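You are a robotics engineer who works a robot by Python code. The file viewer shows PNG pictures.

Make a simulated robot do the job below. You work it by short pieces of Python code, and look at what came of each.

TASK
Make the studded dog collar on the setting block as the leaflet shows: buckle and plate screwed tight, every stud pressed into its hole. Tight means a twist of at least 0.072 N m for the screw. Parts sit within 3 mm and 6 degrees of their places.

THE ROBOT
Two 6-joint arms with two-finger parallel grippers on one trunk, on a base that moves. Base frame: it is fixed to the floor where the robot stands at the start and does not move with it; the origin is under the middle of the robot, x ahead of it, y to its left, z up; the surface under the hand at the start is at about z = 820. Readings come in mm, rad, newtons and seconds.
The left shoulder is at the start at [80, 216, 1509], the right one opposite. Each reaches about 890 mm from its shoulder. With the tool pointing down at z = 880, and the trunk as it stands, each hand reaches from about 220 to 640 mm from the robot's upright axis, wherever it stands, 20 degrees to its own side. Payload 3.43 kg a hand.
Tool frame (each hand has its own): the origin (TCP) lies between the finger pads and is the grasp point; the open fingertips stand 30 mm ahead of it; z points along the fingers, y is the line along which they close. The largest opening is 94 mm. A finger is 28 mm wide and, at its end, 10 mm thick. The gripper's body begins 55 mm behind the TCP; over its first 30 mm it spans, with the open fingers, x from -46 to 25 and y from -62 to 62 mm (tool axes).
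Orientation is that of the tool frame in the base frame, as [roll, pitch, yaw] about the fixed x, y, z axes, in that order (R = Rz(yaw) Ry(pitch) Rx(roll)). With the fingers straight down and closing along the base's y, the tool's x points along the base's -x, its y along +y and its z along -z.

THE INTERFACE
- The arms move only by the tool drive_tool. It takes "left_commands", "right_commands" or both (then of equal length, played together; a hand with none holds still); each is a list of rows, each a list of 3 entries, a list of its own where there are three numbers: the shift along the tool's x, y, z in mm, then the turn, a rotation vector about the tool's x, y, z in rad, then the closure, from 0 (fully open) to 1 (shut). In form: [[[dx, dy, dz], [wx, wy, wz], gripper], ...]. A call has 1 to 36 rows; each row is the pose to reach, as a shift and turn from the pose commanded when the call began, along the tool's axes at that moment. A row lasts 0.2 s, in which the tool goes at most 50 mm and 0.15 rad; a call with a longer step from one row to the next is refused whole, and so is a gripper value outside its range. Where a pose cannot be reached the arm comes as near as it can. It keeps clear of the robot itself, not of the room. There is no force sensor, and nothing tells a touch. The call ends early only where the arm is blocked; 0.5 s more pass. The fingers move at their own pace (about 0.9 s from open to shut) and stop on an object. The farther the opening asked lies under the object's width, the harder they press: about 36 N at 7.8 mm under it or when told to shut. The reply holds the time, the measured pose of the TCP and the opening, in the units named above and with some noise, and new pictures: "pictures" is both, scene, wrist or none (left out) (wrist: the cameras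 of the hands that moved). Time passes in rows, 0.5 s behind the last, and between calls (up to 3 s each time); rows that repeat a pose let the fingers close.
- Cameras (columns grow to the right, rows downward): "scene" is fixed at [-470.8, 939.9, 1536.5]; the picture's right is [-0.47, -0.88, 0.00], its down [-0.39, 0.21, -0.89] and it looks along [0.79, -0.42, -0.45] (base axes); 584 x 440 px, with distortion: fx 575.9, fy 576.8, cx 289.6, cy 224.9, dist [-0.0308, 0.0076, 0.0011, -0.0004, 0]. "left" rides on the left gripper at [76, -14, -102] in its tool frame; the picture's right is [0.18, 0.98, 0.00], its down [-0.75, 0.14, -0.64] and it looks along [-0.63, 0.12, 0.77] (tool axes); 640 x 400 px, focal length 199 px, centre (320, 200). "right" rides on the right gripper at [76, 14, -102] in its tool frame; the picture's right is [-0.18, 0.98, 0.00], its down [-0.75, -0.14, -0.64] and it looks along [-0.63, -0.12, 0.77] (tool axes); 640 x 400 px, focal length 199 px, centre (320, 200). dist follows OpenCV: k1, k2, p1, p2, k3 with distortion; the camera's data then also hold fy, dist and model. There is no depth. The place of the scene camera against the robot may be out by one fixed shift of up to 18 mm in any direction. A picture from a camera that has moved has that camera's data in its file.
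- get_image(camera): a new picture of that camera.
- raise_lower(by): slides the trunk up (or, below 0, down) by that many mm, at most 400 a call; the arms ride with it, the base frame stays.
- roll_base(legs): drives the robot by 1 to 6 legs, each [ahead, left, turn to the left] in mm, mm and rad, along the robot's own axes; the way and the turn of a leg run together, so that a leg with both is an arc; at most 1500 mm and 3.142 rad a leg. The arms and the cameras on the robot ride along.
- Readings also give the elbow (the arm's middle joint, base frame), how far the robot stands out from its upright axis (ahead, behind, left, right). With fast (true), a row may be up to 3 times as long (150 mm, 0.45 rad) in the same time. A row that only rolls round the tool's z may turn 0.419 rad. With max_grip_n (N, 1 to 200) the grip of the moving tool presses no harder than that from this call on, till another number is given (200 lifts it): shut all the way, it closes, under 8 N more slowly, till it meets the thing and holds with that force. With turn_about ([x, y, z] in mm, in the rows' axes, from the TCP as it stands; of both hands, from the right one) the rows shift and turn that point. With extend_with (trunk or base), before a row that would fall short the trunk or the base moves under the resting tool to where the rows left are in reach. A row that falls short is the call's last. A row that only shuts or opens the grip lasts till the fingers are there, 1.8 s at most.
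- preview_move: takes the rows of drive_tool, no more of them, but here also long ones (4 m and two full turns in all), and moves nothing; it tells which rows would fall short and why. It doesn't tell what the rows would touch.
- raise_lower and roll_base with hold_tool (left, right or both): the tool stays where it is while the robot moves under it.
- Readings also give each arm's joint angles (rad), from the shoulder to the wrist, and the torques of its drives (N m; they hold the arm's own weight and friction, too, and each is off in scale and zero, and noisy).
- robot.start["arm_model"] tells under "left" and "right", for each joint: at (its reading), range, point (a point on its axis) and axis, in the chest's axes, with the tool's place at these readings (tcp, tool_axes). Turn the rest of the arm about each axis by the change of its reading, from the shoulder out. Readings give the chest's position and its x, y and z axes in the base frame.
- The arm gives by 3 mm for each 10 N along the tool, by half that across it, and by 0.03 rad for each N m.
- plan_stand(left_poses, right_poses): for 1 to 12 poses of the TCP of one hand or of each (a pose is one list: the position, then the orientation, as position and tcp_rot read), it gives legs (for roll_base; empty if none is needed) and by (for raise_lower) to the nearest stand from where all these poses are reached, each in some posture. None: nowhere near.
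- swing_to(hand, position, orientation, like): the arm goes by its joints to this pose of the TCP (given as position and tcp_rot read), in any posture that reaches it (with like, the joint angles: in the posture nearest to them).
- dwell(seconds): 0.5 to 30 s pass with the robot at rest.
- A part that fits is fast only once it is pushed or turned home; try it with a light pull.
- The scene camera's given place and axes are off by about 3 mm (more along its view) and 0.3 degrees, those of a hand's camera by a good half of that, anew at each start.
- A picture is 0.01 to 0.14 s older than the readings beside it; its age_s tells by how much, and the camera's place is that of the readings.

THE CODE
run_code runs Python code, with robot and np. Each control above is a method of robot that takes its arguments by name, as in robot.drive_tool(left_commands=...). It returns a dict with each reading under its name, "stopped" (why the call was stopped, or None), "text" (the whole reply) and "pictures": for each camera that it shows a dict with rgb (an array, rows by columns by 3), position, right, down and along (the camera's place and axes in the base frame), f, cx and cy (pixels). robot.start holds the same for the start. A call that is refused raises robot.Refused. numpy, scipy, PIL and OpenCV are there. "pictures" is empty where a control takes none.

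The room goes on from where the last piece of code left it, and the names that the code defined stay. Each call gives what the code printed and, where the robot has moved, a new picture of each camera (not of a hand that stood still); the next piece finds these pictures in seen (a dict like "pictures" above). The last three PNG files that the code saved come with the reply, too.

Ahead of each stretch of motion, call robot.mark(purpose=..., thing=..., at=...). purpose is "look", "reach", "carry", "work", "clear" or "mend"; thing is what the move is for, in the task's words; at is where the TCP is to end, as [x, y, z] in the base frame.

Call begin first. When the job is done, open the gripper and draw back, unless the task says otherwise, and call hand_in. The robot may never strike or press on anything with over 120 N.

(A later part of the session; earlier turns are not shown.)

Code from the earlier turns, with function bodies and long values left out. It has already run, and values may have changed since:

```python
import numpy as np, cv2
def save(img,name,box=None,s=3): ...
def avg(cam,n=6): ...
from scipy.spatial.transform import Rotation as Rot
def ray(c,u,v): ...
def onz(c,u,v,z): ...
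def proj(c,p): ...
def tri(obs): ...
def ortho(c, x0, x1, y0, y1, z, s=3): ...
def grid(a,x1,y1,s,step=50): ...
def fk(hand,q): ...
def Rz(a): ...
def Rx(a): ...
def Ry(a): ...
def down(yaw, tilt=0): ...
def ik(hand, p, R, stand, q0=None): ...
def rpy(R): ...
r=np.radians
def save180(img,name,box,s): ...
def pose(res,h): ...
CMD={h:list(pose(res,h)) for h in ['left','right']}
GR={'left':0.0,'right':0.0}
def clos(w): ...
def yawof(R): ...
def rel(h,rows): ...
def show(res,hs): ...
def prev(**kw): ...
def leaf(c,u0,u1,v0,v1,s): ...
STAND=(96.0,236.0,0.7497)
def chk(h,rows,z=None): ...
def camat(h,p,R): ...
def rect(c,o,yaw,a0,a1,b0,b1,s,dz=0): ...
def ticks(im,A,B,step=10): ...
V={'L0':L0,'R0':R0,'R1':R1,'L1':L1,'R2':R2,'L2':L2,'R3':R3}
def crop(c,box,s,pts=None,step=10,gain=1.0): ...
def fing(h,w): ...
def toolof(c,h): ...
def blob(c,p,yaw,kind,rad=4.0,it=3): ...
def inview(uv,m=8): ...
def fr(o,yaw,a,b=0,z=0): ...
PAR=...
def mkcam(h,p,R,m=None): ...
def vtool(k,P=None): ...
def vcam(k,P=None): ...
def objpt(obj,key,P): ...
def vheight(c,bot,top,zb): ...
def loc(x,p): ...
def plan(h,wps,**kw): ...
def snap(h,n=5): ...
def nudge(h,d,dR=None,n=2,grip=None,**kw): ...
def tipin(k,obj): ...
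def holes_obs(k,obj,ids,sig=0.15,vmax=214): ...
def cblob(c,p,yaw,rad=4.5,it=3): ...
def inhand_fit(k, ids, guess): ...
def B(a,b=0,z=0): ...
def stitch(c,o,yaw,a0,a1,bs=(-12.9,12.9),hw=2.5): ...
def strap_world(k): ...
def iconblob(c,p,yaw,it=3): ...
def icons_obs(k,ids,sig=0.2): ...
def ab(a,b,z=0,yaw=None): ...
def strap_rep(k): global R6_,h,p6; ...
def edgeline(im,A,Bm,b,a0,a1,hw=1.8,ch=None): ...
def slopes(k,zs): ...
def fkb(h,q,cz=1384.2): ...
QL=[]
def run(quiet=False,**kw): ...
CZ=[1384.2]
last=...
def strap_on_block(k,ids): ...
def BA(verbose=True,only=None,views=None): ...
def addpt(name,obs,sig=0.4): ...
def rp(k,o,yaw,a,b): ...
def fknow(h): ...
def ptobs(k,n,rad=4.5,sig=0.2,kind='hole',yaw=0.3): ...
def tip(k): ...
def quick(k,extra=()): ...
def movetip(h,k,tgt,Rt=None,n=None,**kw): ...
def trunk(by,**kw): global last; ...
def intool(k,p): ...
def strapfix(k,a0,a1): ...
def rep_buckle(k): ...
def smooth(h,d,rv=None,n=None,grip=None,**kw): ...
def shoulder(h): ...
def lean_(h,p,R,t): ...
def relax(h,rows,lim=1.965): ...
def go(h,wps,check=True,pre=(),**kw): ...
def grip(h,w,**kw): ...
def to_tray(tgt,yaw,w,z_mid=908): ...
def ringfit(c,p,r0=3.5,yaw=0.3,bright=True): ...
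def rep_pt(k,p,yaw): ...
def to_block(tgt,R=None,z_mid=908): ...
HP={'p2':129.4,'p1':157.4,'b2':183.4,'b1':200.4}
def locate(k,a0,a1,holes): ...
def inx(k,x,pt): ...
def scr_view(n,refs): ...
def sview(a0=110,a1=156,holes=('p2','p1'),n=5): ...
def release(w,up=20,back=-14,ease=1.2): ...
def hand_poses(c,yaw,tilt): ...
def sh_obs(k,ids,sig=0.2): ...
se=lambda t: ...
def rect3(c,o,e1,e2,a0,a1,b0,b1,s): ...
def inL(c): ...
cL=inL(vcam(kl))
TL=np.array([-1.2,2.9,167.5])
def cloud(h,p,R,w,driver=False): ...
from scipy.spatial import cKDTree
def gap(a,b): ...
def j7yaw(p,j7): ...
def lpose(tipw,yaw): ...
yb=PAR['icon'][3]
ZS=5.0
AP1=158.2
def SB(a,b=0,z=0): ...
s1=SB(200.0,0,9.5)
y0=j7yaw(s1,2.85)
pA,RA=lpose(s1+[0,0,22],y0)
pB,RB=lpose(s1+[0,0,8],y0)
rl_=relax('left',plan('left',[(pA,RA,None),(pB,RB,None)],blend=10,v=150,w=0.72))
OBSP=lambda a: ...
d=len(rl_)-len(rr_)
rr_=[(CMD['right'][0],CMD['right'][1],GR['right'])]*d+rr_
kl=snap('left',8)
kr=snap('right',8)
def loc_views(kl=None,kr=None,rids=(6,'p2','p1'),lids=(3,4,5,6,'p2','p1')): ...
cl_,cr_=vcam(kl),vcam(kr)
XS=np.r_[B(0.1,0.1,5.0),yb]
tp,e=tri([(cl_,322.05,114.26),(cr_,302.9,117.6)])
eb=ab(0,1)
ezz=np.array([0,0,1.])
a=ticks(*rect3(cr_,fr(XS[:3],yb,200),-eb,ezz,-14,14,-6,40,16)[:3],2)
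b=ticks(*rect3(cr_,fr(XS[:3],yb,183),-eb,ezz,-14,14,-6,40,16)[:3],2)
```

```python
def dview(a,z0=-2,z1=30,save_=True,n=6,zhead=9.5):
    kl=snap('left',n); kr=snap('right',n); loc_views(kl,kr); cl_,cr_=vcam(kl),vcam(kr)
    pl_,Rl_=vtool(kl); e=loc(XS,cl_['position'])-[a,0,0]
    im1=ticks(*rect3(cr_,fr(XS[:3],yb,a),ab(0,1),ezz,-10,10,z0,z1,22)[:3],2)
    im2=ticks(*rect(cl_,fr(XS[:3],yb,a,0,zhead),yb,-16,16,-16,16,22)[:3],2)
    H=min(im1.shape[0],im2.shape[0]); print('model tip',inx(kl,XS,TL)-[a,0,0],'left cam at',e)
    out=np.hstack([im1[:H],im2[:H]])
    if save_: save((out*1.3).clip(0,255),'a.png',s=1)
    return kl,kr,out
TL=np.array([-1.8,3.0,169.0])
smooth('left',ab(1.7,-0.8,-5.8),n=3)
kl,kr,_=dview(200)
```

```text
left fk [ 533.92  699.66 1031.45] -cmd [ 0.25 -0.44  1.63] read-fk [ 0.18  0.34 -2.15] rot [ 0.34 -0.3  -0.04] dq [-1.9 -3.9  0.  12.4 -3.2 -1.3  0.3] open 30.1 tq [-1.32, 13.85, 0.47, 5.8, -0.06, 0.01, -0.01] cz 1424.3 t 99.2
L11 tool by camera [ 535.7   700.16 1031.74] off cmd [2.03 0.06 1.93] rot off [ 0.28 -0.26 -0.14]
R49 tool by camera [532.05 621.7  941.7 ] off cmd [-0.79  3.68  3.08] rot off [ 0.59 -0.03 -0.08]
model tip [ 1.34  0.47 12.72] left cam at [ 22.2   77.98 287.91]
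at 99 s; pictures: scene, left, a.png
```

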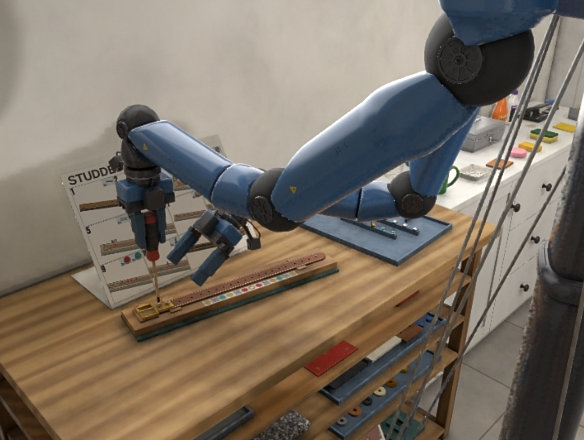

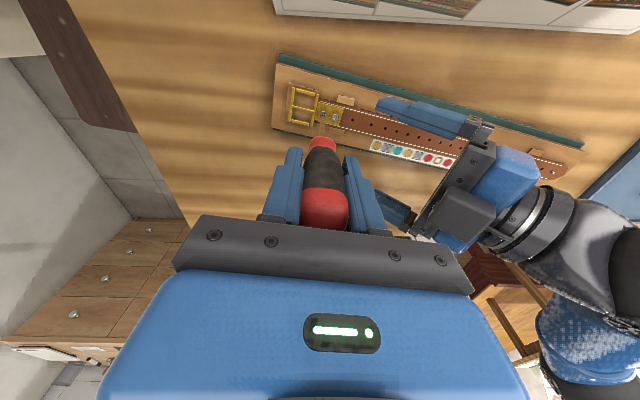

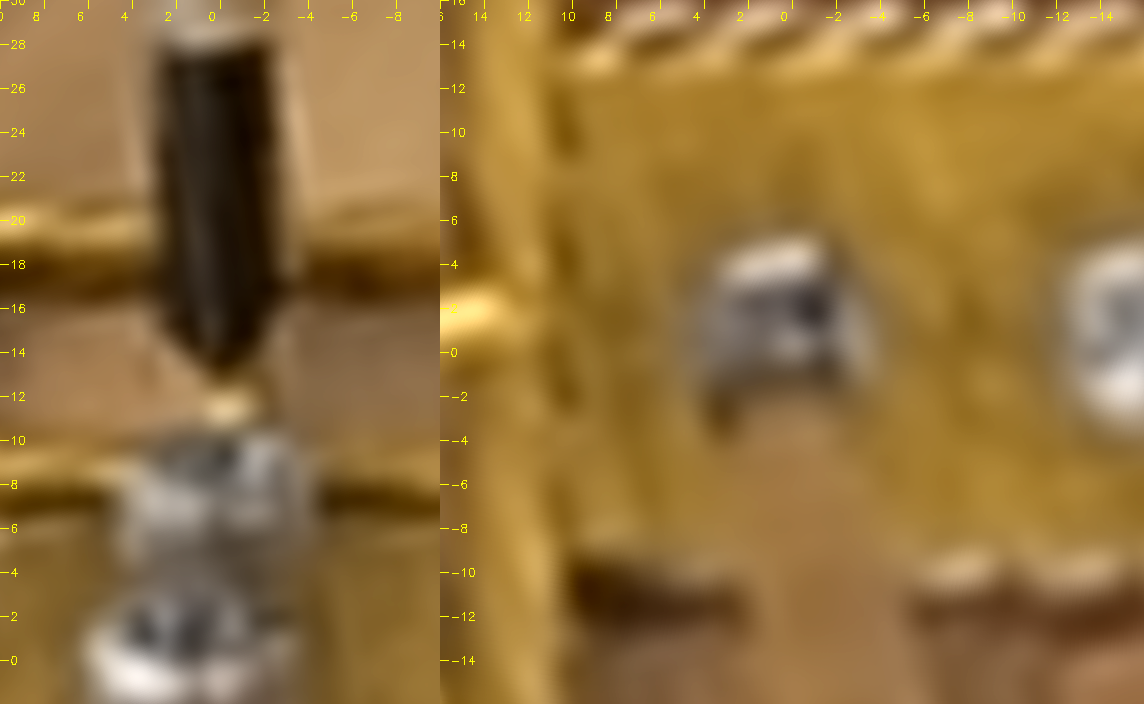

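```python
robot.mark(purpose='work',thing='first buckle screw',at=list(CMD['left'][0]-[0,0,10]))
smooth('left',ab(-0.7,0.1,-7.0),n=4)
kl,kr,_=dview(200)
```

```text
left fk [ 534.77  698.77 1025.19] -cmd [ 0.94 -0.63  2.38] read-fk [-0.57 -0.47 -1.89] rot [ 0.29 -0.2  -0.04] dq [-2.7 -0.4  0.   8.3 -3.2 -2.6  1.1] open 30.1 tq [-1.27, 13.06, 0.5, 5.99, 0.01, 0.05, 0.05] cz 1424.3 t 100.3
L12 tool by camera [ 535.72  699.26 1024.96] off cmd [ 1.89 -0.14  2.15] rot off [ 0.2  -0.12 -0.19]
R50 tool by camera [531.85 621.5  941.92] off cmd [-0.99  3.48  3.31] rot off [ 0.6  -0.04 -0.08]
model tip [0.1  0.25 6.07] left cam at [ 21.27  78.45 281.04]
at 100 s; pictures: scene, left, a.png
```

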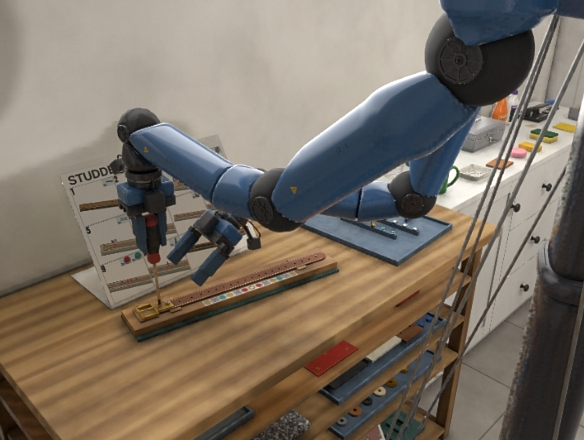

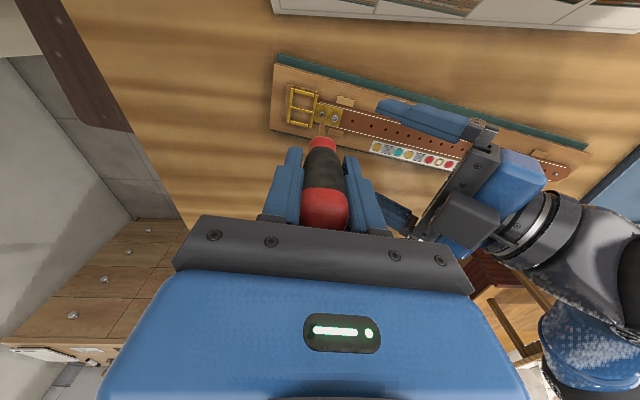

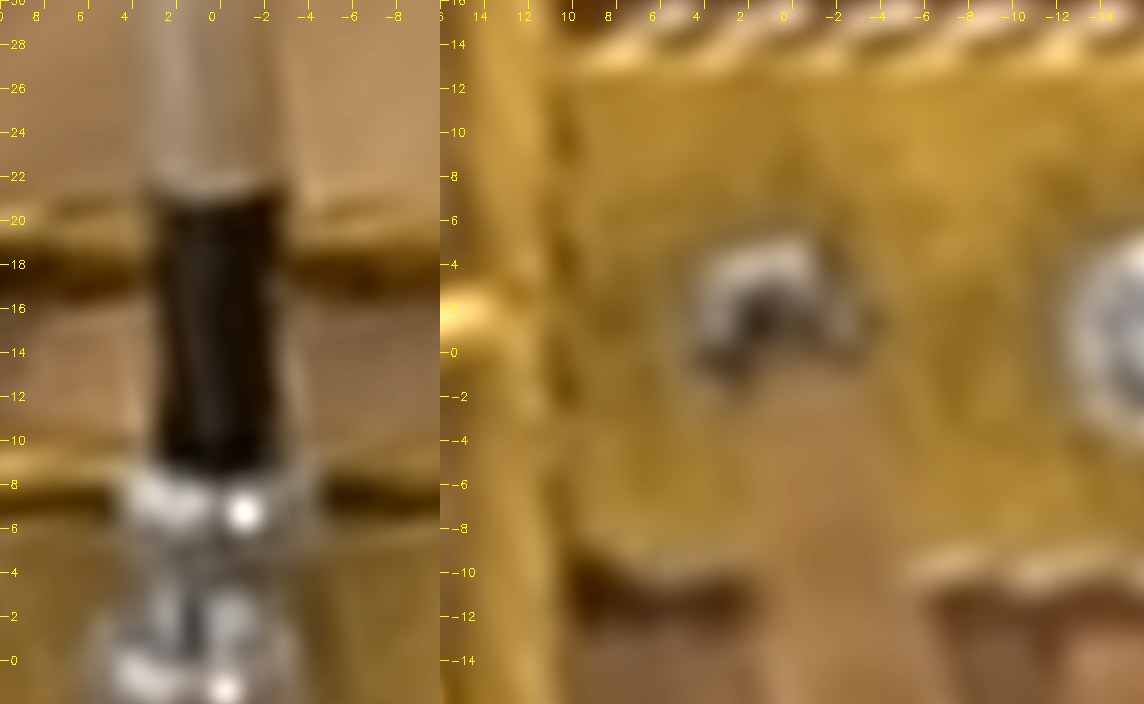

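```python
TLOG=[]
def spin_rows(ang,feed=0.,step=0.36,pre=0.):
    p0,R0_=CMD['left']; tp=p0+R0_@TL; n=max(1,int(np.ceil(abs(ang)/step))+(1 if abs(ang)>step*1.5 else 0))
    w=np.ones(n)
    if n>2: w[0]=w[-1]=0.5
    s=np.cumsum(w)/w.sum(); rows=[]
    for x in s:
        R=R0_@Rz(ang*x); rows.append((tp-[0,0,pre+feed*x]-R@TL,R,GR['left']))
    return rows
def tipfk(): p,R=fknow('left'); return loc(XS,p+R@TL)
def lrep(tag=''):
    q=last['left_joint angles']; tq=last['left_joint torques']; p0,R0_=CMD['left']; tc=loc(XS,p0+R0_@TL); t=tipfk()
    qc=QL[-1][2] if QL[-1][0]=='left' else QL[-2][2]
    TLOG.append((tag,q[6],tq[6],t,tc)); print(tag,'J7 %.3f lag %.1f mrad tq7 %.2f tq2 %.1f'%(q[6],(q[6]-qc[6])*1000,tq[6],tq[1]),'tip',t,'cmd',tc,'t',last['time'])
lrep('before')
run(left=spin_rows(np.pi,feed=0.5,pre=2.3),quiet=True); lrep('half')
kl,kr,_=dview(200)
```

```text
before J7 2.845 lag 1.1 mrad tq7 0.05 tq2 13.1 tip [201.65   0.14   5.56] cmd [201.57  -1.39   3.2 ] t 100.3
Traceback (most recent call last):
  File "code91", line 17, in <module>
    run(left=spin_rows(np.pi,feed=0.5,pre=2.3),quiet=True); lrep('half')
    ~~~^^^^^^^^^^^^^^^^^^^^^^^^^^^^^^^^^^^^^^^^^^^^^^^^^^^
  File "code35", line 6, in run
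    res=_run0(quiet=True,**kw)
  File "code10", line 43, in run
    last=robot.drive_tool(**a,**kw)
Refused: row 1 steps farther than a row can; nothing moved
at 100 s; pictures: scene
```

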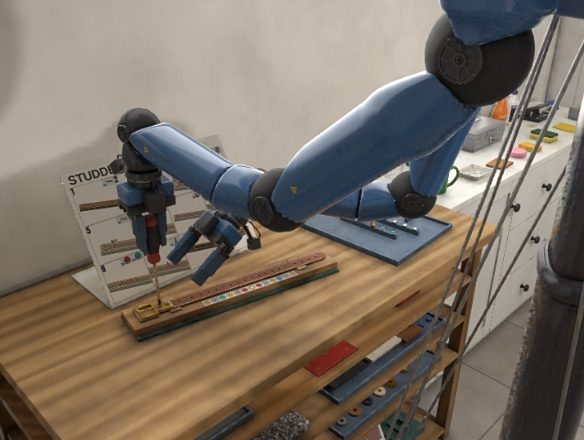

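```python
def spin(ang,step=0.36,dz0=0.,dz1=0.,tag='',hold=0):
    """optional axial step, a pure roll about the tip, optional axial step; all in one call"""
    global last
    p0,R0_=CMD['left']; n=max(1,int(np.ceil(abs(ang)/step))+(1 if abs(ang)>step*1.5 else 0)); w=np.ones(n)
    if n>2: w[0]=w[-1]=0.5
    s=np.cumsum(w)/w.sum(); rows=[]; g=GR['left']
    if dz0: rows+=[[[0,0,dz0*f],[0,0,0],g] for f in ([1] if abs(dz0)<4 else [0.5,1])]
    if ang: rows+=[[[0,0,dz0],[0,0,float(ang*x)],g] for x in s]
    if dz1: rows+=[[[0,0,dz0+dz1*f],[0,0,float(ang)],g] for f in ([1] if abs(dz1)<4 else [0.5,1])]
    last=robot.drive_tool(left_commands=rows,turn_about=[float(x) for x in TL])
    R=R0_@Rz(ang); CMD['left']=[p0+R0_@(TL+[0,0,dz0+dz1])-R@TL,R]
    q=np.array(last['left_joint angles']); qc=ik('left',*CMD['left'],STAND+(CZ[0],),q)[0]; QL.append(('left',q,qc))
    if last['stopped']: print('STOPPED',last['text'])
    lrep(tag)
spin(np.pi,dz0=2.6,tag='half')
kl,kr,_=dview(200)
```

```text
half J7 -0.284 lag 5.7 mrad tq7 0.04 tq2 11.2 tip [201.39  -0.09   4.2 ] cmd [201.57  -1.39   0.6 ] t 102.9
L13 tool by camera [ 534.22  690.65 1023.61] off cmd [ 3.07 -2.29  3.39] rot off [ 0.56 -0.04 -0.06]
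R51 tool by camera [531.65 621.5  942.03] off cmd [-1.19  3.48  3.41] rot off [ 0.6  -0.05 -0.08]
model tip [0.5  0.93 4.06] left cam at [-24.15 -78.16 278.49]
at 103 s; pictures: scene, left, a.png
```

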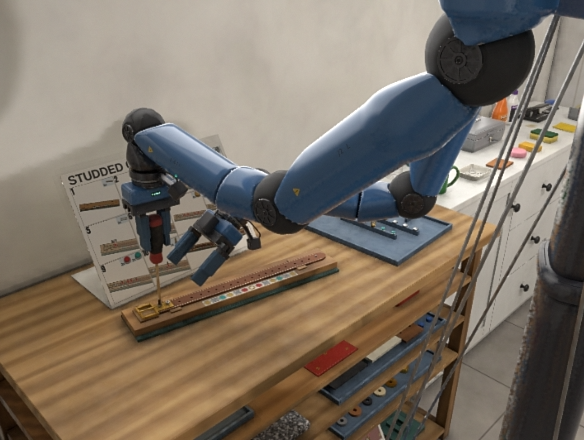

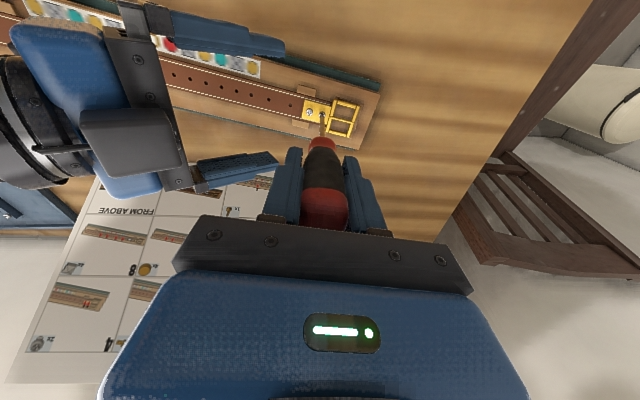

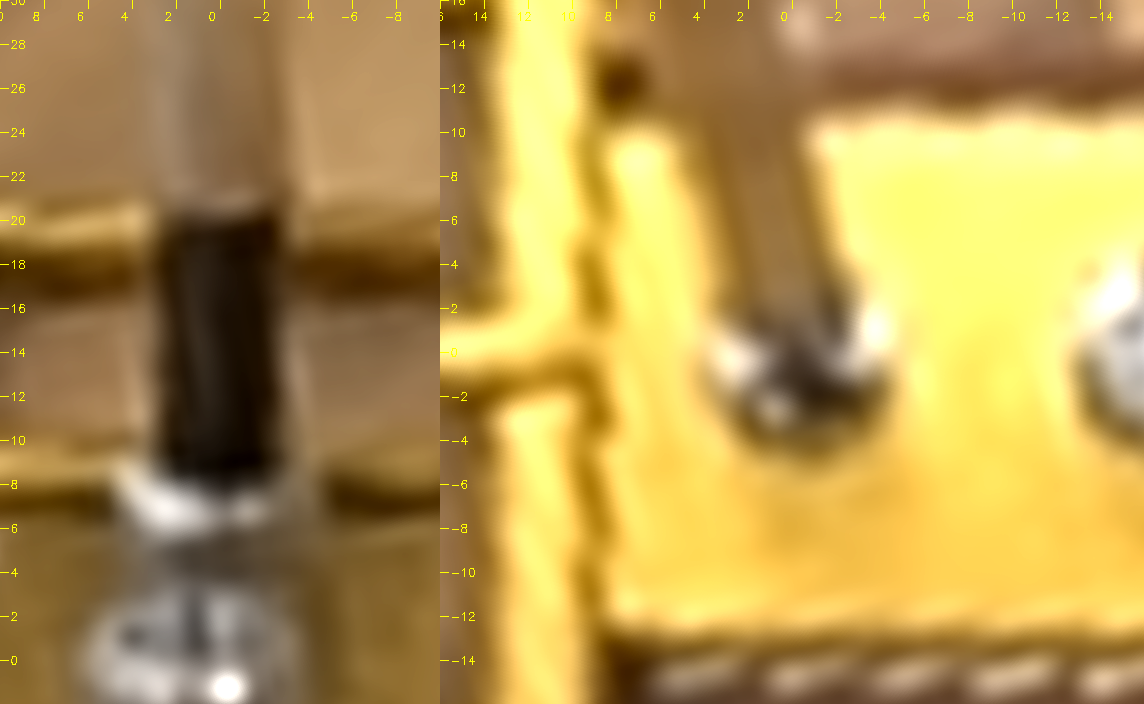

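```python
CROB=vcam(kr)
def obs_img(n=5):
    c=dict(CROB); c['rgb']=avg('right',n)['rgb']; return c
def junction(c,a,b0=0.):
    im,A,Bm,_=rect3(c,fr(XS[:3],yb,a,b0),ab(0,1),ezz,-6,6,12,34,20); g=im.mean(2)
    zz=Bm[:,0]; col=g[:,np.abs(A[0])<1.4].mean(1); lo=np.percentile(col,10); hi=np.percentile(col,85); th=(lo+hi)/2
    i=np.where((col[:-1]>th)&(col[1:]<=th))[0]; i=i[np.argmin([col[j:j+60].mean() for j in i])]
    return zz[i]-(col[i]-th)/(col[i]-col[i+1])/20
def strip(cs,a,z0=-2,z1=26):
    save((np.hstack([ticks(*rect3(c,fr(XS[:3],yb,a),ab(0,1),ezz,-7,7,z0,z1,22)[:3],2) for c in cs])*1.3).clip(0,255),'a.png',s=1)
def cimg(k): c=dict(CROB); c['rgb']=V[k]['rgb']; return c
print([round(junction(cimg(k),200),2) for k in ['R49','R50','R51']])
spin(2.62,dz0=0.4,tag='stroke1')
c1=obs_img(); print(junction(c1,200)); strip([cimg('R50'),cimg('R51'),c1],200)
```

```text
[np.float64(28.05), np.float64(21.04), np.float64(20.23)]
stroke1 J7 -2.915 lag 4.5 mrad tq7 -0.06 tq2 11.1 tip [201.54  -0.59   3.97] cmd [201.57  -1.39   0.2 ] t 105.5
20.173481694237182
at 105 s; pictures: scene, left, a.png
```

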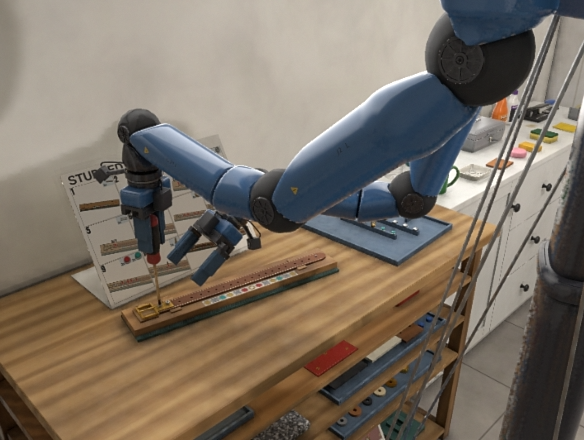

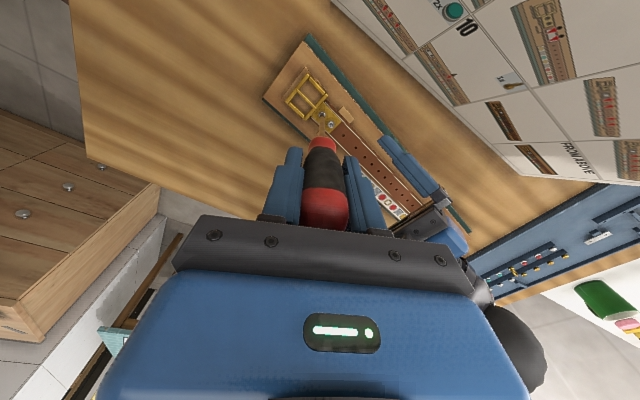

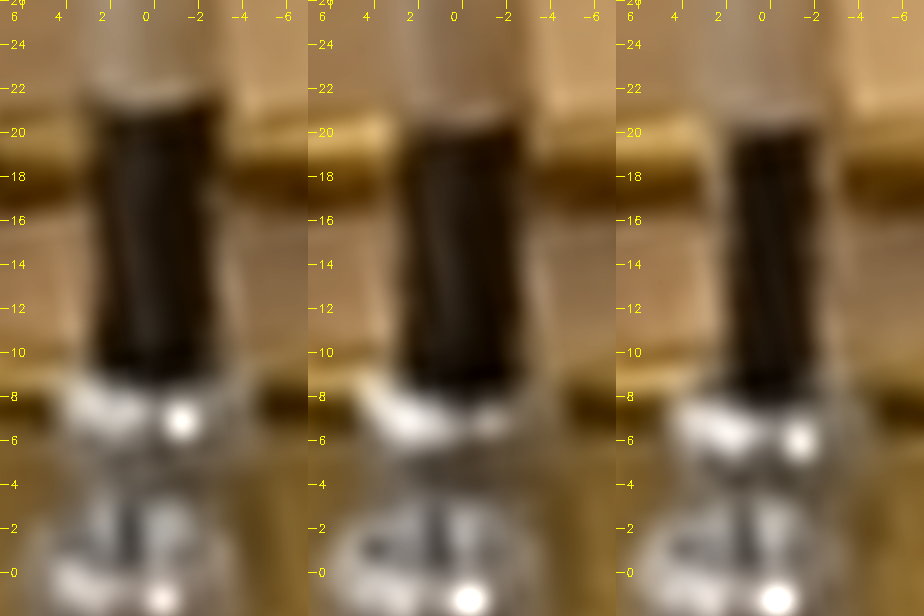

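```python
spin(-5.76,step=0.415,dz0=-7.0,dz1=7.0,tag='back')
c2=obs_img(); print(junction(c2,200)); strip([cimg('R50'),c1,c2],200)
```

```text
back J7 2.845 lag 2.7 mrad tq7 -0.01 tq2 10.9 tip [202.37  -0.23   4.4 ] cmd [201.57  -1.39   0.2 ] t 109.6
20.7943291493699
at 110 s; pictures: scene, left, a.png
```

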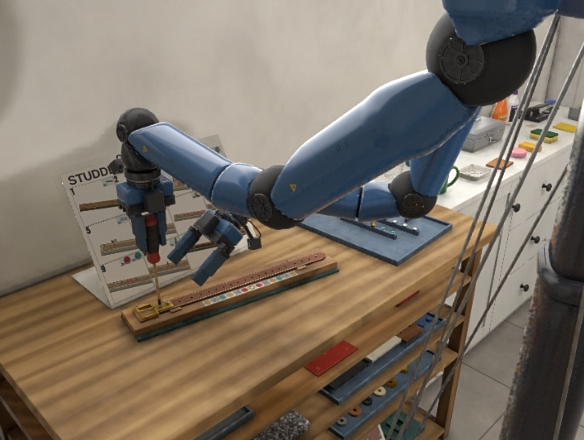

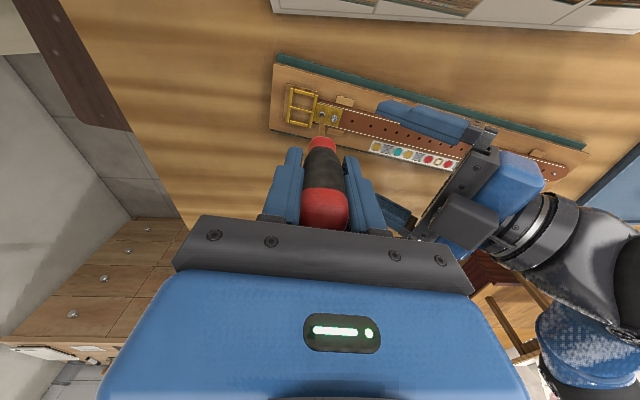

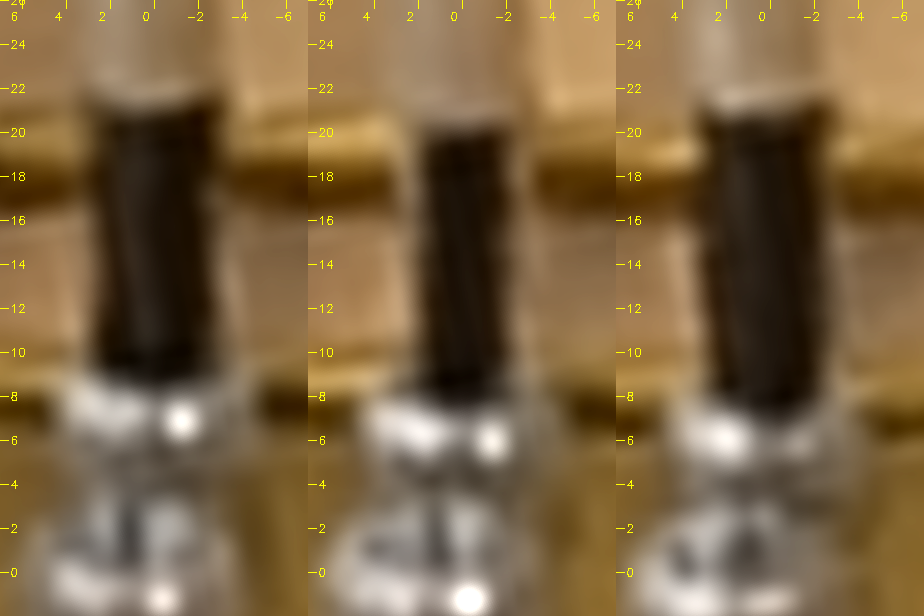

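```python
def obs_img(n=5):
    k=snap('right',n); sh_obs(k,(6,'p2','p1'),0.2); quick(k); return vcam(k)
spin(5.76,dz0=0.8,tag='stroke2')
c3=obs_img(); print(junction(c3,200)); strip([vcam('R50'),c1,c2,c3],200)
```

```text
stroke2 J7 -2.911 lag 8.5 mrad tq7 -0.02 tq2 10.8 tip [201.2   -0.45   3.17] cmd [201.57  -1.39  -0.6 ] t 113.6
R52 tool by camera [532.2 619.9 941.8] off cmd [-0.64  1.88  3.18] rot off [ 0.54  0.01 -0.15]
19.5866063417875
at 114 s; pictures: scene, left, a.png
```

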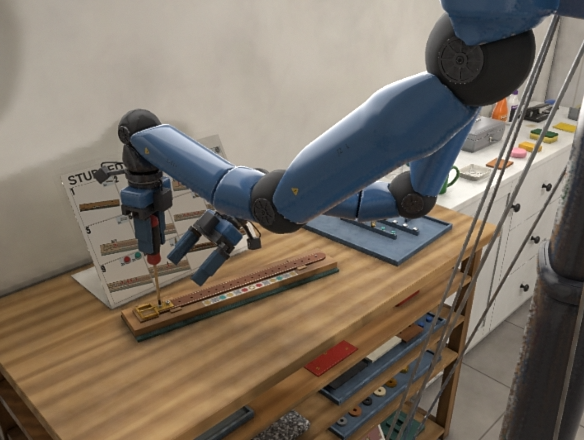

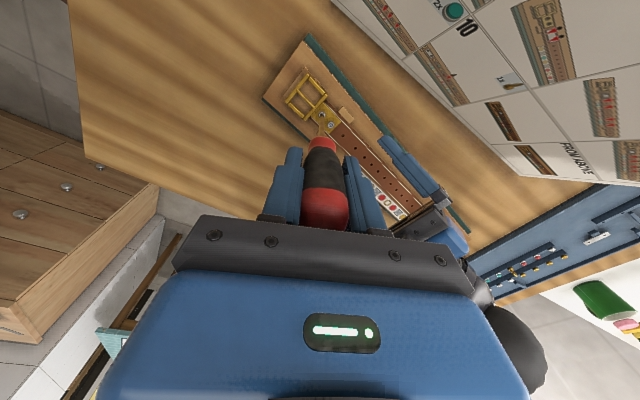

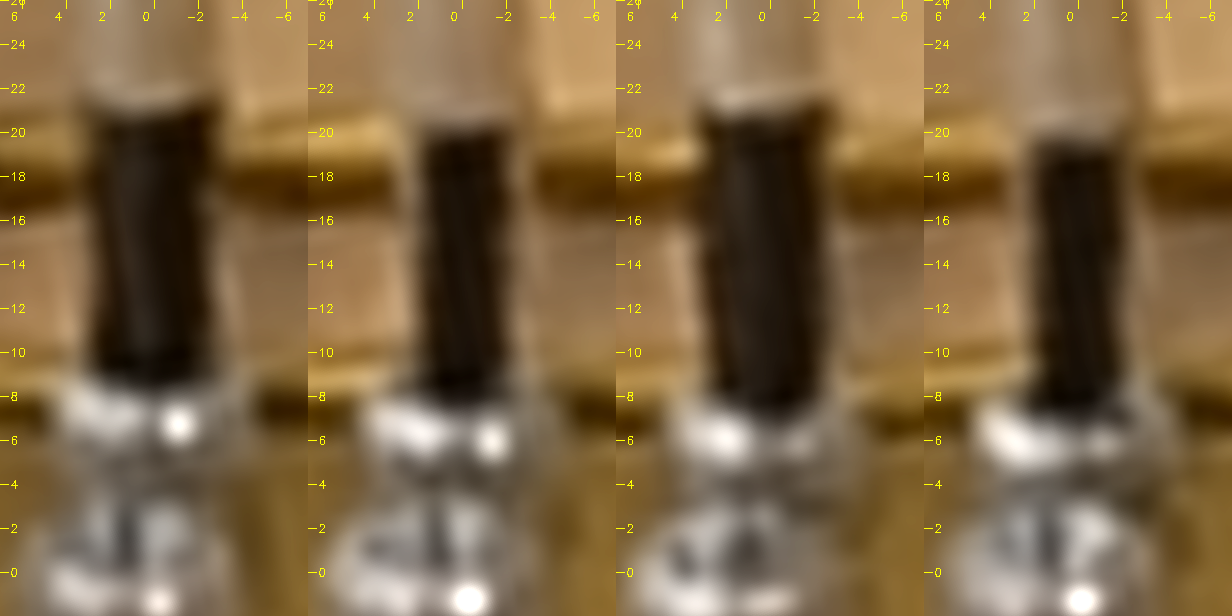

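```python
Q=np.pi/2
spin(-3*Q,step=0.415,dz0=-7.0,dz1=7.0,tag='back')
c4=obs_img(); print(junction(c4,200))
spin(3*Q,dz0=0.6,step=0.38,tag='stroke3')
c5=obs_img(); print(junction(c5,200)); strip([vcam('R50'),c3,c4,c5],200)
```

```text
back J7 1.801 lag 0.4 mrad tq7 -0.01 tq2 11.8 tip [201.59  -0.53   3.04] cmd [201.57  -1.39  -0.6 ] t 117.4
R53 tool by camera [531.9  619.9  941.91] off cmd [-0.94  1.88  3.29] rot off [ 0.55 -0.01 -0.15]
19.4086174450823
stroke3 J7 -2.918 lag 1.5 mrad tq7 -0.03 tq2 11.6 tip [201.08  -0.09   2.13] cmd [201.57  -1.39  -1.2 ] t 120.9
R54 tool by camera [532.2  619.9  941.81] off cmd [-0.64  1.88  3.2 ] rot off [ 0.55  0.01 -0.15]
19.206332489848975
at 121 s; pictures: scene, a.png
```

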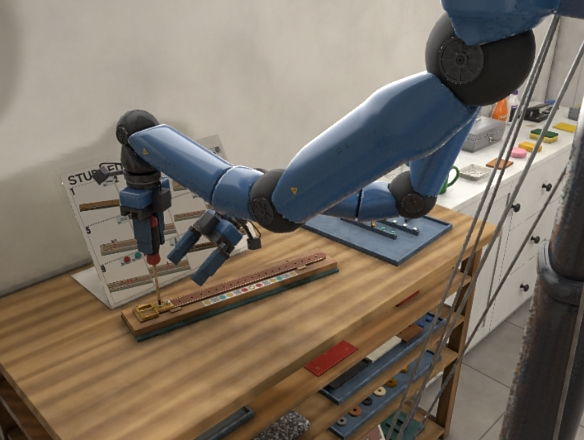

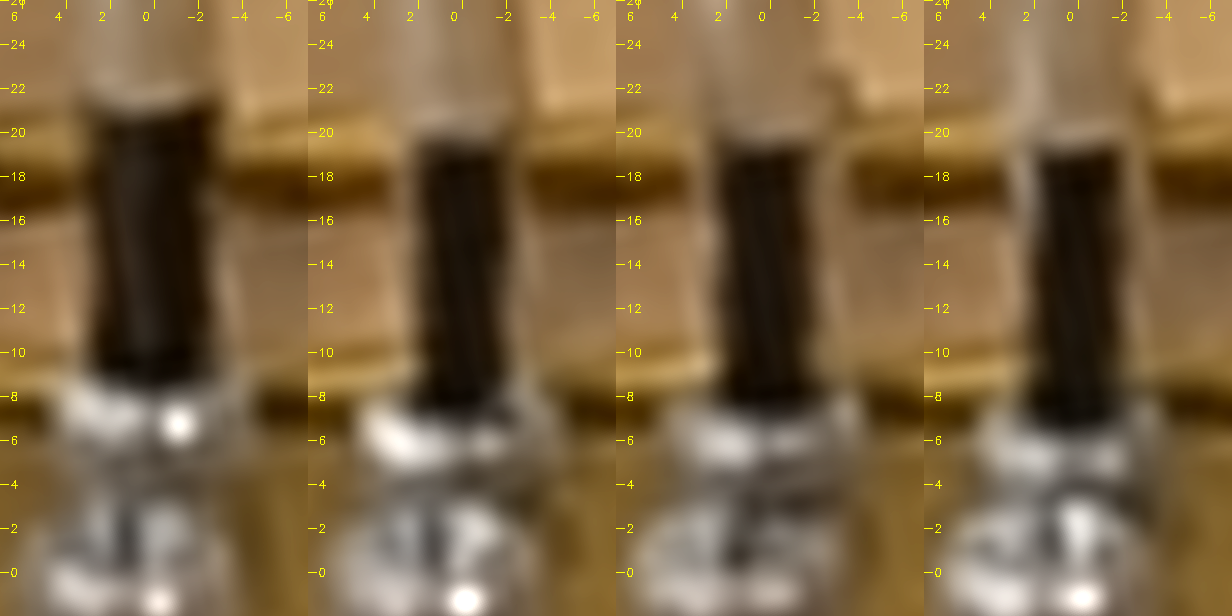

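```python
spin(-3*Q,step=0.415,dz0=-6.5,dz1=6.5,tag='back')
spin(3*Q,dz0=0.7,step=0.38,tag='stroke4')
c6=obs_img(); print(junction(c6,200))
spin(-3*Q,step=0.415,dz0=-6.5,dz1=7.2,tag='back')
c7=obs_img(); print(junction(c7,200)); strip([vcam('R50'),c5,c6,c7],200)
```

```text
back J7 1.801 lag 0.4 mrad tq7 0.01 tq2 11.3 tip [201.43  -0.8    2.18] cmd [201.57  -1.39  -1.2 ] t 124.6
stroke4 J7 -2.911 lag 8.5 mrad tq7 0.00 tq2 11.8 tip [201.14  -0.21   1.67] cmd [201.57  -1.39  -1.9 ] t 128.0
R55 tool by camera [532.11 619.7  941.93] off cmd [-0.73  1.68  3.31] rot off [ 0.56  0.   -0.15]
18.38941598553299
back J7 1.803 lag 2.4 mrad tq7 -0.01 tq2 11.4 tip [201.38  -0.68   1.55] cmd [201.57  -1.39  -2.6 ] t 131.6
R56 tool by camera [531.6  619.6  942.17] off cmd [-1.24  1.58  3.55] rot off [ 0.57 -0.03 -0.15]
18.57136957570998
at 132 s; pictures: scene, left, a.png
```

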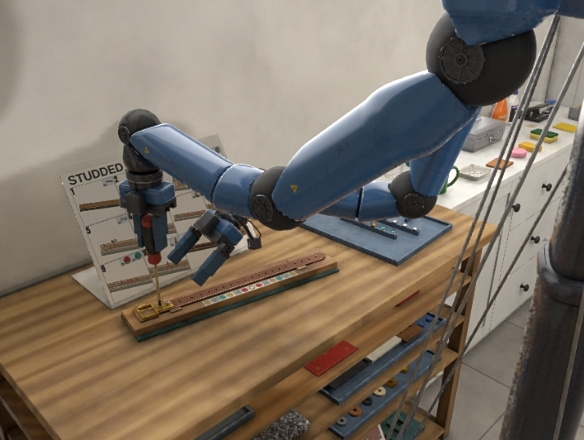

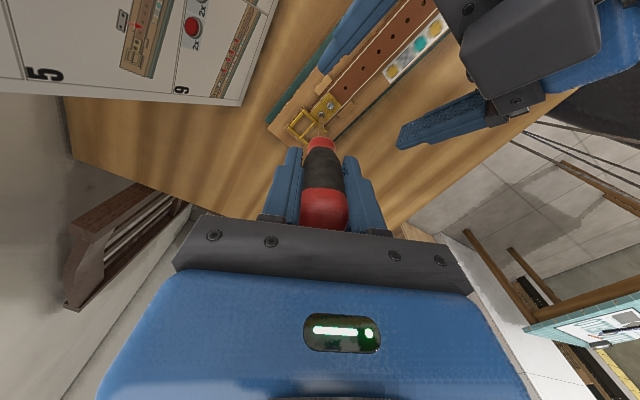

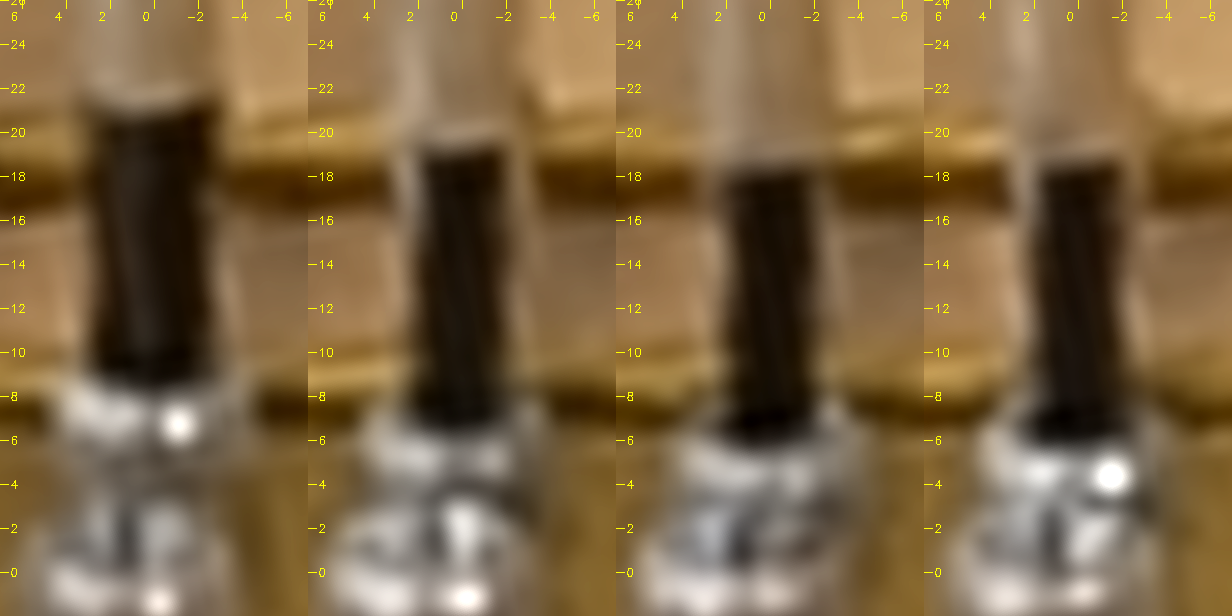

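```python
def load():
    return -last['left_joint torques'][6],(QL[-1][1][6]-QL[-1][2][6])*1000
def seated(): t,l=load(); return abs(t)>0.13 or l>14
for a in (2.6,1.05,1.06):
    spin(a,step=0.38,tag='s5')
    if seated(): break
c8=obs_img(); print(junction(c8,200)); strip([vcam('R50'),c6,c7,c8],200)
```

```text
s5 J7 -0.798 lag 2.1 mrad tq7 0.01 tq2 11.1 tip [202.72  -0.29   1.74] cmd [201.57  -1.39  -2.6 ] t 133.6
s5 J7 -1.847 lag 8.9 mrad tq7 0.00 tq2 11.4 tip [201.5    0.73   1.88] cmd [201.57  -1.39  -2.6 ] t 134.8
s5 J7 -2.911 lag 6.1 mrad tq7 0.02 tq2 11.2 tip [200.38  -0.44   1.27] cmd [201.57  -1.39  -2.6 ] t 136.0
R57 tool by camera [532.21 619.8  941.82] off cmd [-0.62  1.78  3.2 ] rot off [ 0.55  0.01 -0.15]
17.99001249857338
at 136 s; pictures: scene, left, a.png
```

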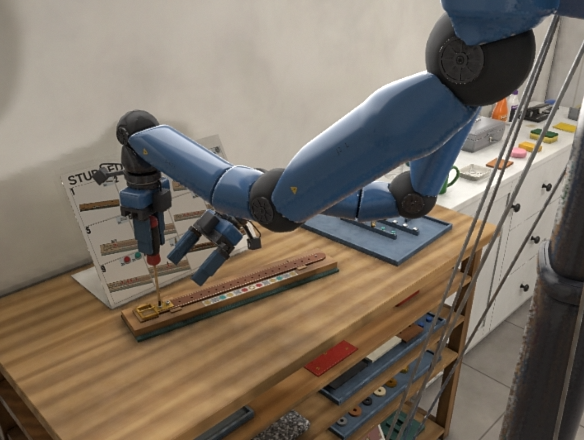

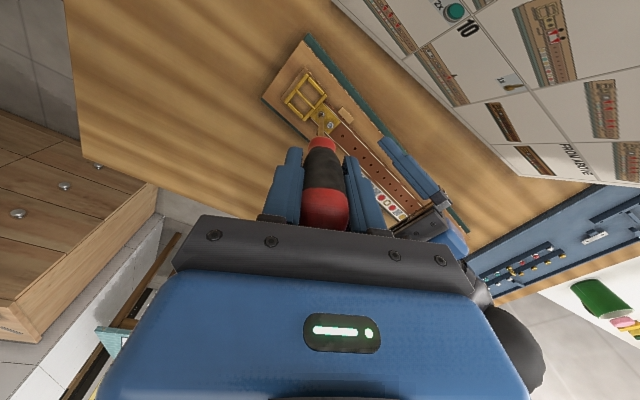

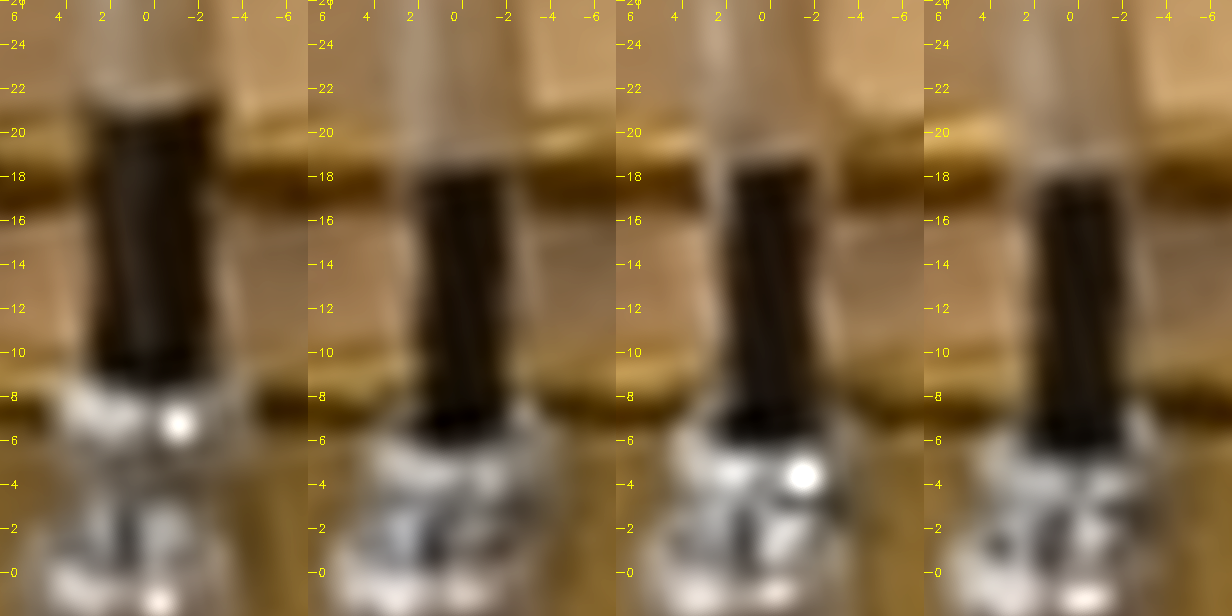

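```python
spin(-3*Q,step=0.415,dz0=-7.0,dz1=7.3,tag='back')
for i in range(12):
    spin(3*Q/12,step=0.415,tag='s6')
    if seated(): break
c9=obs_img(); print(junction(c9,200)); strip([vcam('R50'),c7,c8,c9],200)
```

```text
back J7 1.808 lag 5.0 mrad tq7 -0.03 tq2 10.4 tip [202.06  -0.23   2.18] cmd [201.57  -1.39  -2.9 ] t 139.7
s6 J7 1.415 lag 2.7 mrad tq7 -0.07 tq2 11.3 tip [201.98  -0.79   1.11] cmd [201.57  -1.39  -2.9 ] t 140.3
s6 J7 1.031 lag 10.0 mrad tq7 -0.11 tq2 10.7 tip [202.32  -0.99   1.77] cmd [201.57  -1.39  -2.9 ] t 140.8
s6 J7 0.642 lag 13.0 mrad tq7 -0.14 tq2 10.6 tip [203.14  -0.39   1.65] cmd [201.57  -1.39  -2.9 ] t 141.4
R58 tool by camera [531.8  619.8  942.03] off cmd [-1.03  1.78  3.41] rot off [ 0.56 -0.01 -0.15]
17.64175964295957
at 141 s; pictures: scene, left, a.png
```

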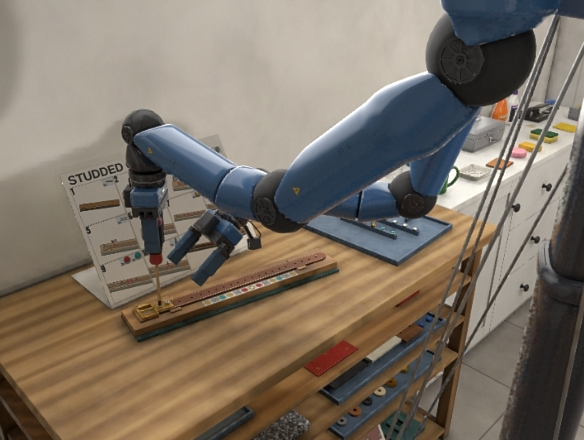

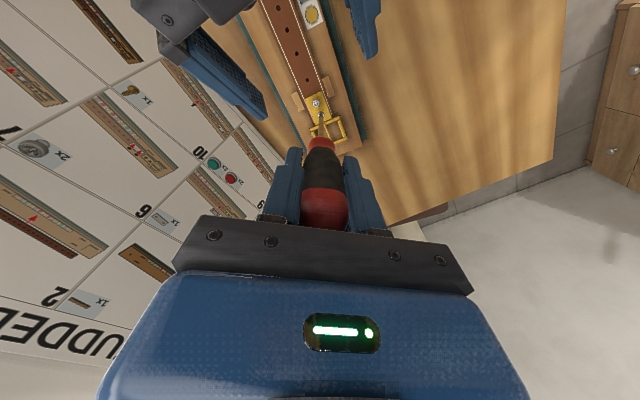

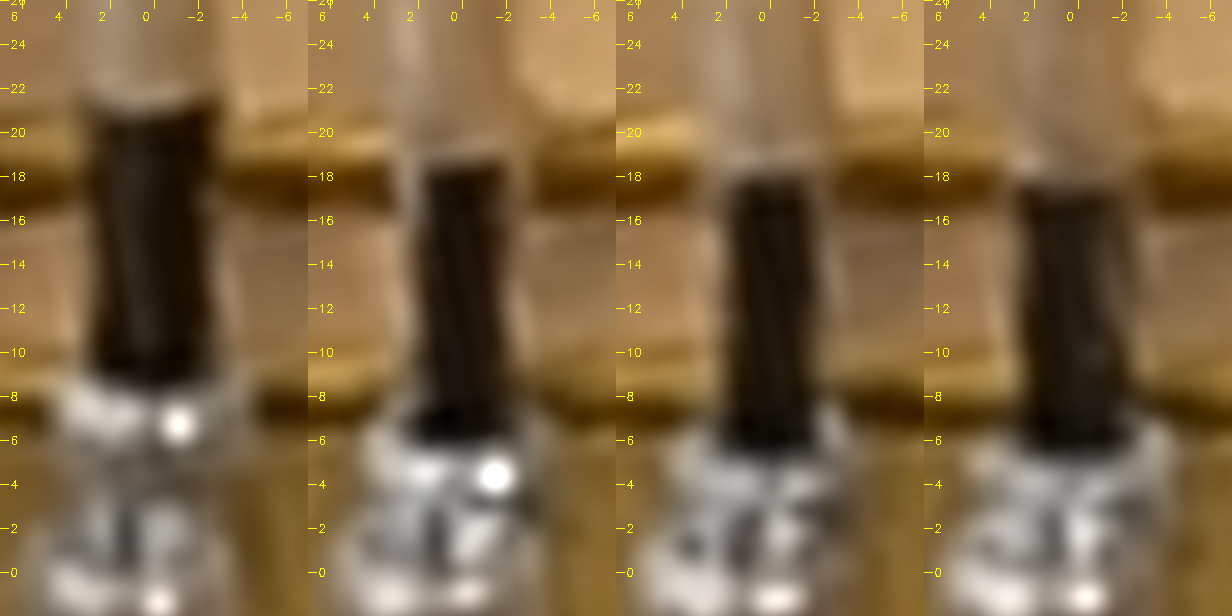

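```python
def readings(n=2):
    global last
    out=[]
    for i in range(n):
        last=robot.dwell(seconds=0.5); out.append((last['left_joint torques'][6],last['left_joint angles'][6]))
    print(out); return out
readings(2)
print('free-running',[x[2] for x in TLOG if x[0] in('half','stroke1','stroke2','stroke3','stroke4','s5')],'backs',[x[2] for x in TLOG if x[0]=='back'])
```

```text
[(-0.09, 0.641), (-0.08, 0.641)]
free-running [0.04, -0.06, -0.02, -0.03, 0.0, 0.01, 0.0, 0.02] backs [-0.01, -0.01, 0.01, -0.01, -0.03]
at 142 s; pictures: scene
```

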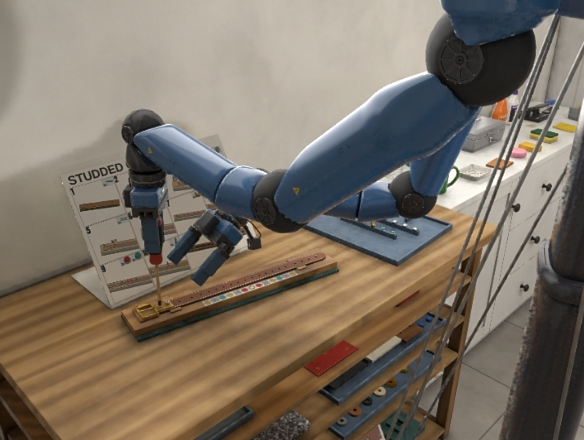

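```python
import inspect
for t in TLOG[-10:]: print(t)
robot.mark(purpose='work',thing='buckle screw',at=[float(x) for x in CMD['left'][0]])
spin(0.39,step=0.4,tag='b1 tighten')
print(load())
```

```text
('back', 1.801, 0.01, array([201.43,  -0.8 ,   2.18]), array([201.57,  -1.39,  -1.2 ]))
('stroke4', -2.911, 0.0, array([201.14,  -0.21,   1.67]), array([201.57,  -1.39,  -1.9 ]))
('back', 1.803, -0.01, array([201.38,  -0.68,   1.55]), array([201.57,  -1.39,  -2.6 ]))
('s5', -0.798, 0.01, array([202.72,  -0.29,   1.74]), array([201.57,  -1.39,  -2.6 ]))
('s5', -1.847, 0.0, array([201.5 ,   0.73,   1.88]), array([201.57,  -1.39,  -2.6 ]))
('s5', -2.911, 0.02, array([200.38,  -0.44,   1.27]), array([201.57,  -1.39,  -2.6 ]))
('back', 1.808, -0.03, array([202.06,  -0.23,   2.18]), array([201.57,  -1.39,  -2.9 ]))
('s6', 1.415, -0.07, array([201.98,  -0.79,   1.11]), array([201.57,  -1.39,  -2.9 ]))
('s6', 1.031, -0.11, array([202.32,  -0.99,   1.77]), array([201.57,  -1.39,  -2.9 ]))
('s6', 0.642, -0.14, array([203.14,  -0.39,   1.65]), array([201.57,  -1.39,  -2.9 ]))
b1 tighten J7 0.250 lag 11.3 mrad tq7 -0.13 tq2 10.0 tip [201.95  -0.29   1.4 ] cmd [201.57  -1.39  -2.9 ] t 143.0
(0.13, np.float64(11.321939772930028))
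at 143 s; pictures: scene, left
```

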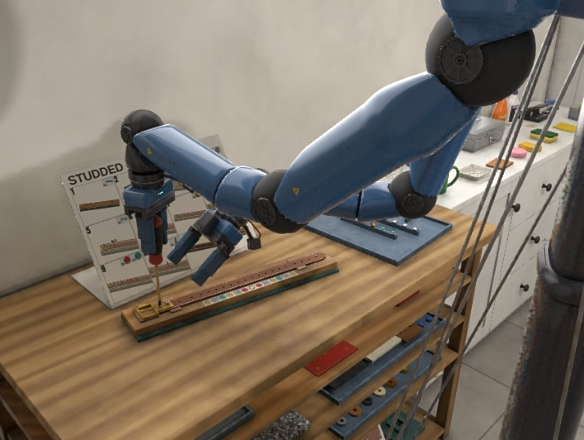

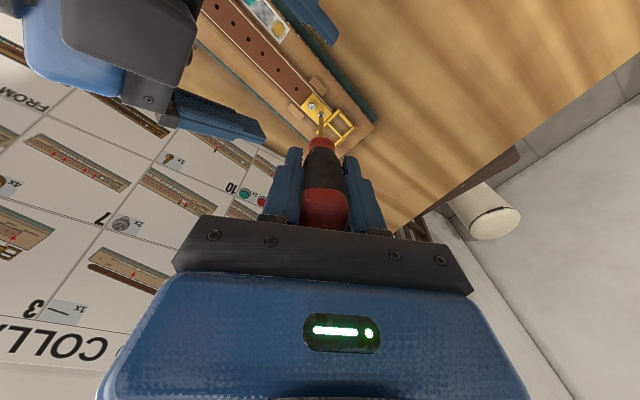

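```python
kl,kr,out=dview(200.0)
print([ (t[0],t[1],t[2]) for t in TLOG])
```

```text
L14 tool by camera [ 534.56  692.57 1021.43] off cmd [ 1.6  -0.14  4.71] rot off [ 0.19 -0.04  0.63]
R59 tool by camera [531.89 620.   941.89] off cmd [-0.95  1.98  3.28] rot off [ 0.54 -0.01 -0.14]
model tip [ 1.48 -1.11  1.81] left cam at [-58.64 -57.57 276.34]
[('before', 2.845, 0.05), ('half', -0.284, 0.04), ('stroke1', -2.915, -0.06), ('back', 2.845, -0.01), ('stroke2', -2.911, -0.02), ('back', 1.801, -0.01), ('stroke3', -2.918, -0.03), ('back', 1.801, 0.01), ('stroke4', -2.911, 0.0), ('back', 1.803, -0.01), ('s5', -0.798, 0.01), ('s5', -1.847, 0.0), ('s5', -2.911, 0.02), ('back', 1.808, -0.03), ('s6', 1.415, -0.07), ('s6', 1.031, -0.11), ('s6', 0.642, -0.14), ('b1 tighten', 0.25, -0.13)]
at 143 s; pictures: a.png
```

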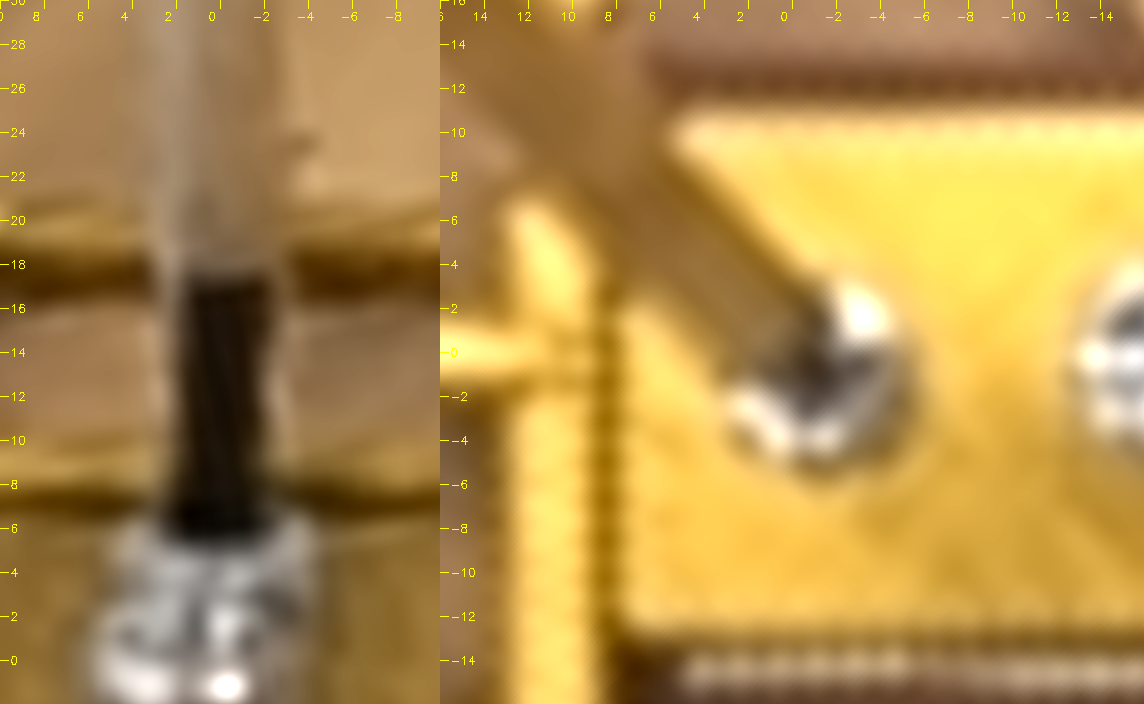

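```python
x=robot.get_image(camera='left'); print(x.keys()); print(x['text'][:600])
```

```text
dict_keys(['stopped', 'text', 'taken', 'pictures'])
taken
at 143 s; pictures: none, as the robot has not moved
```

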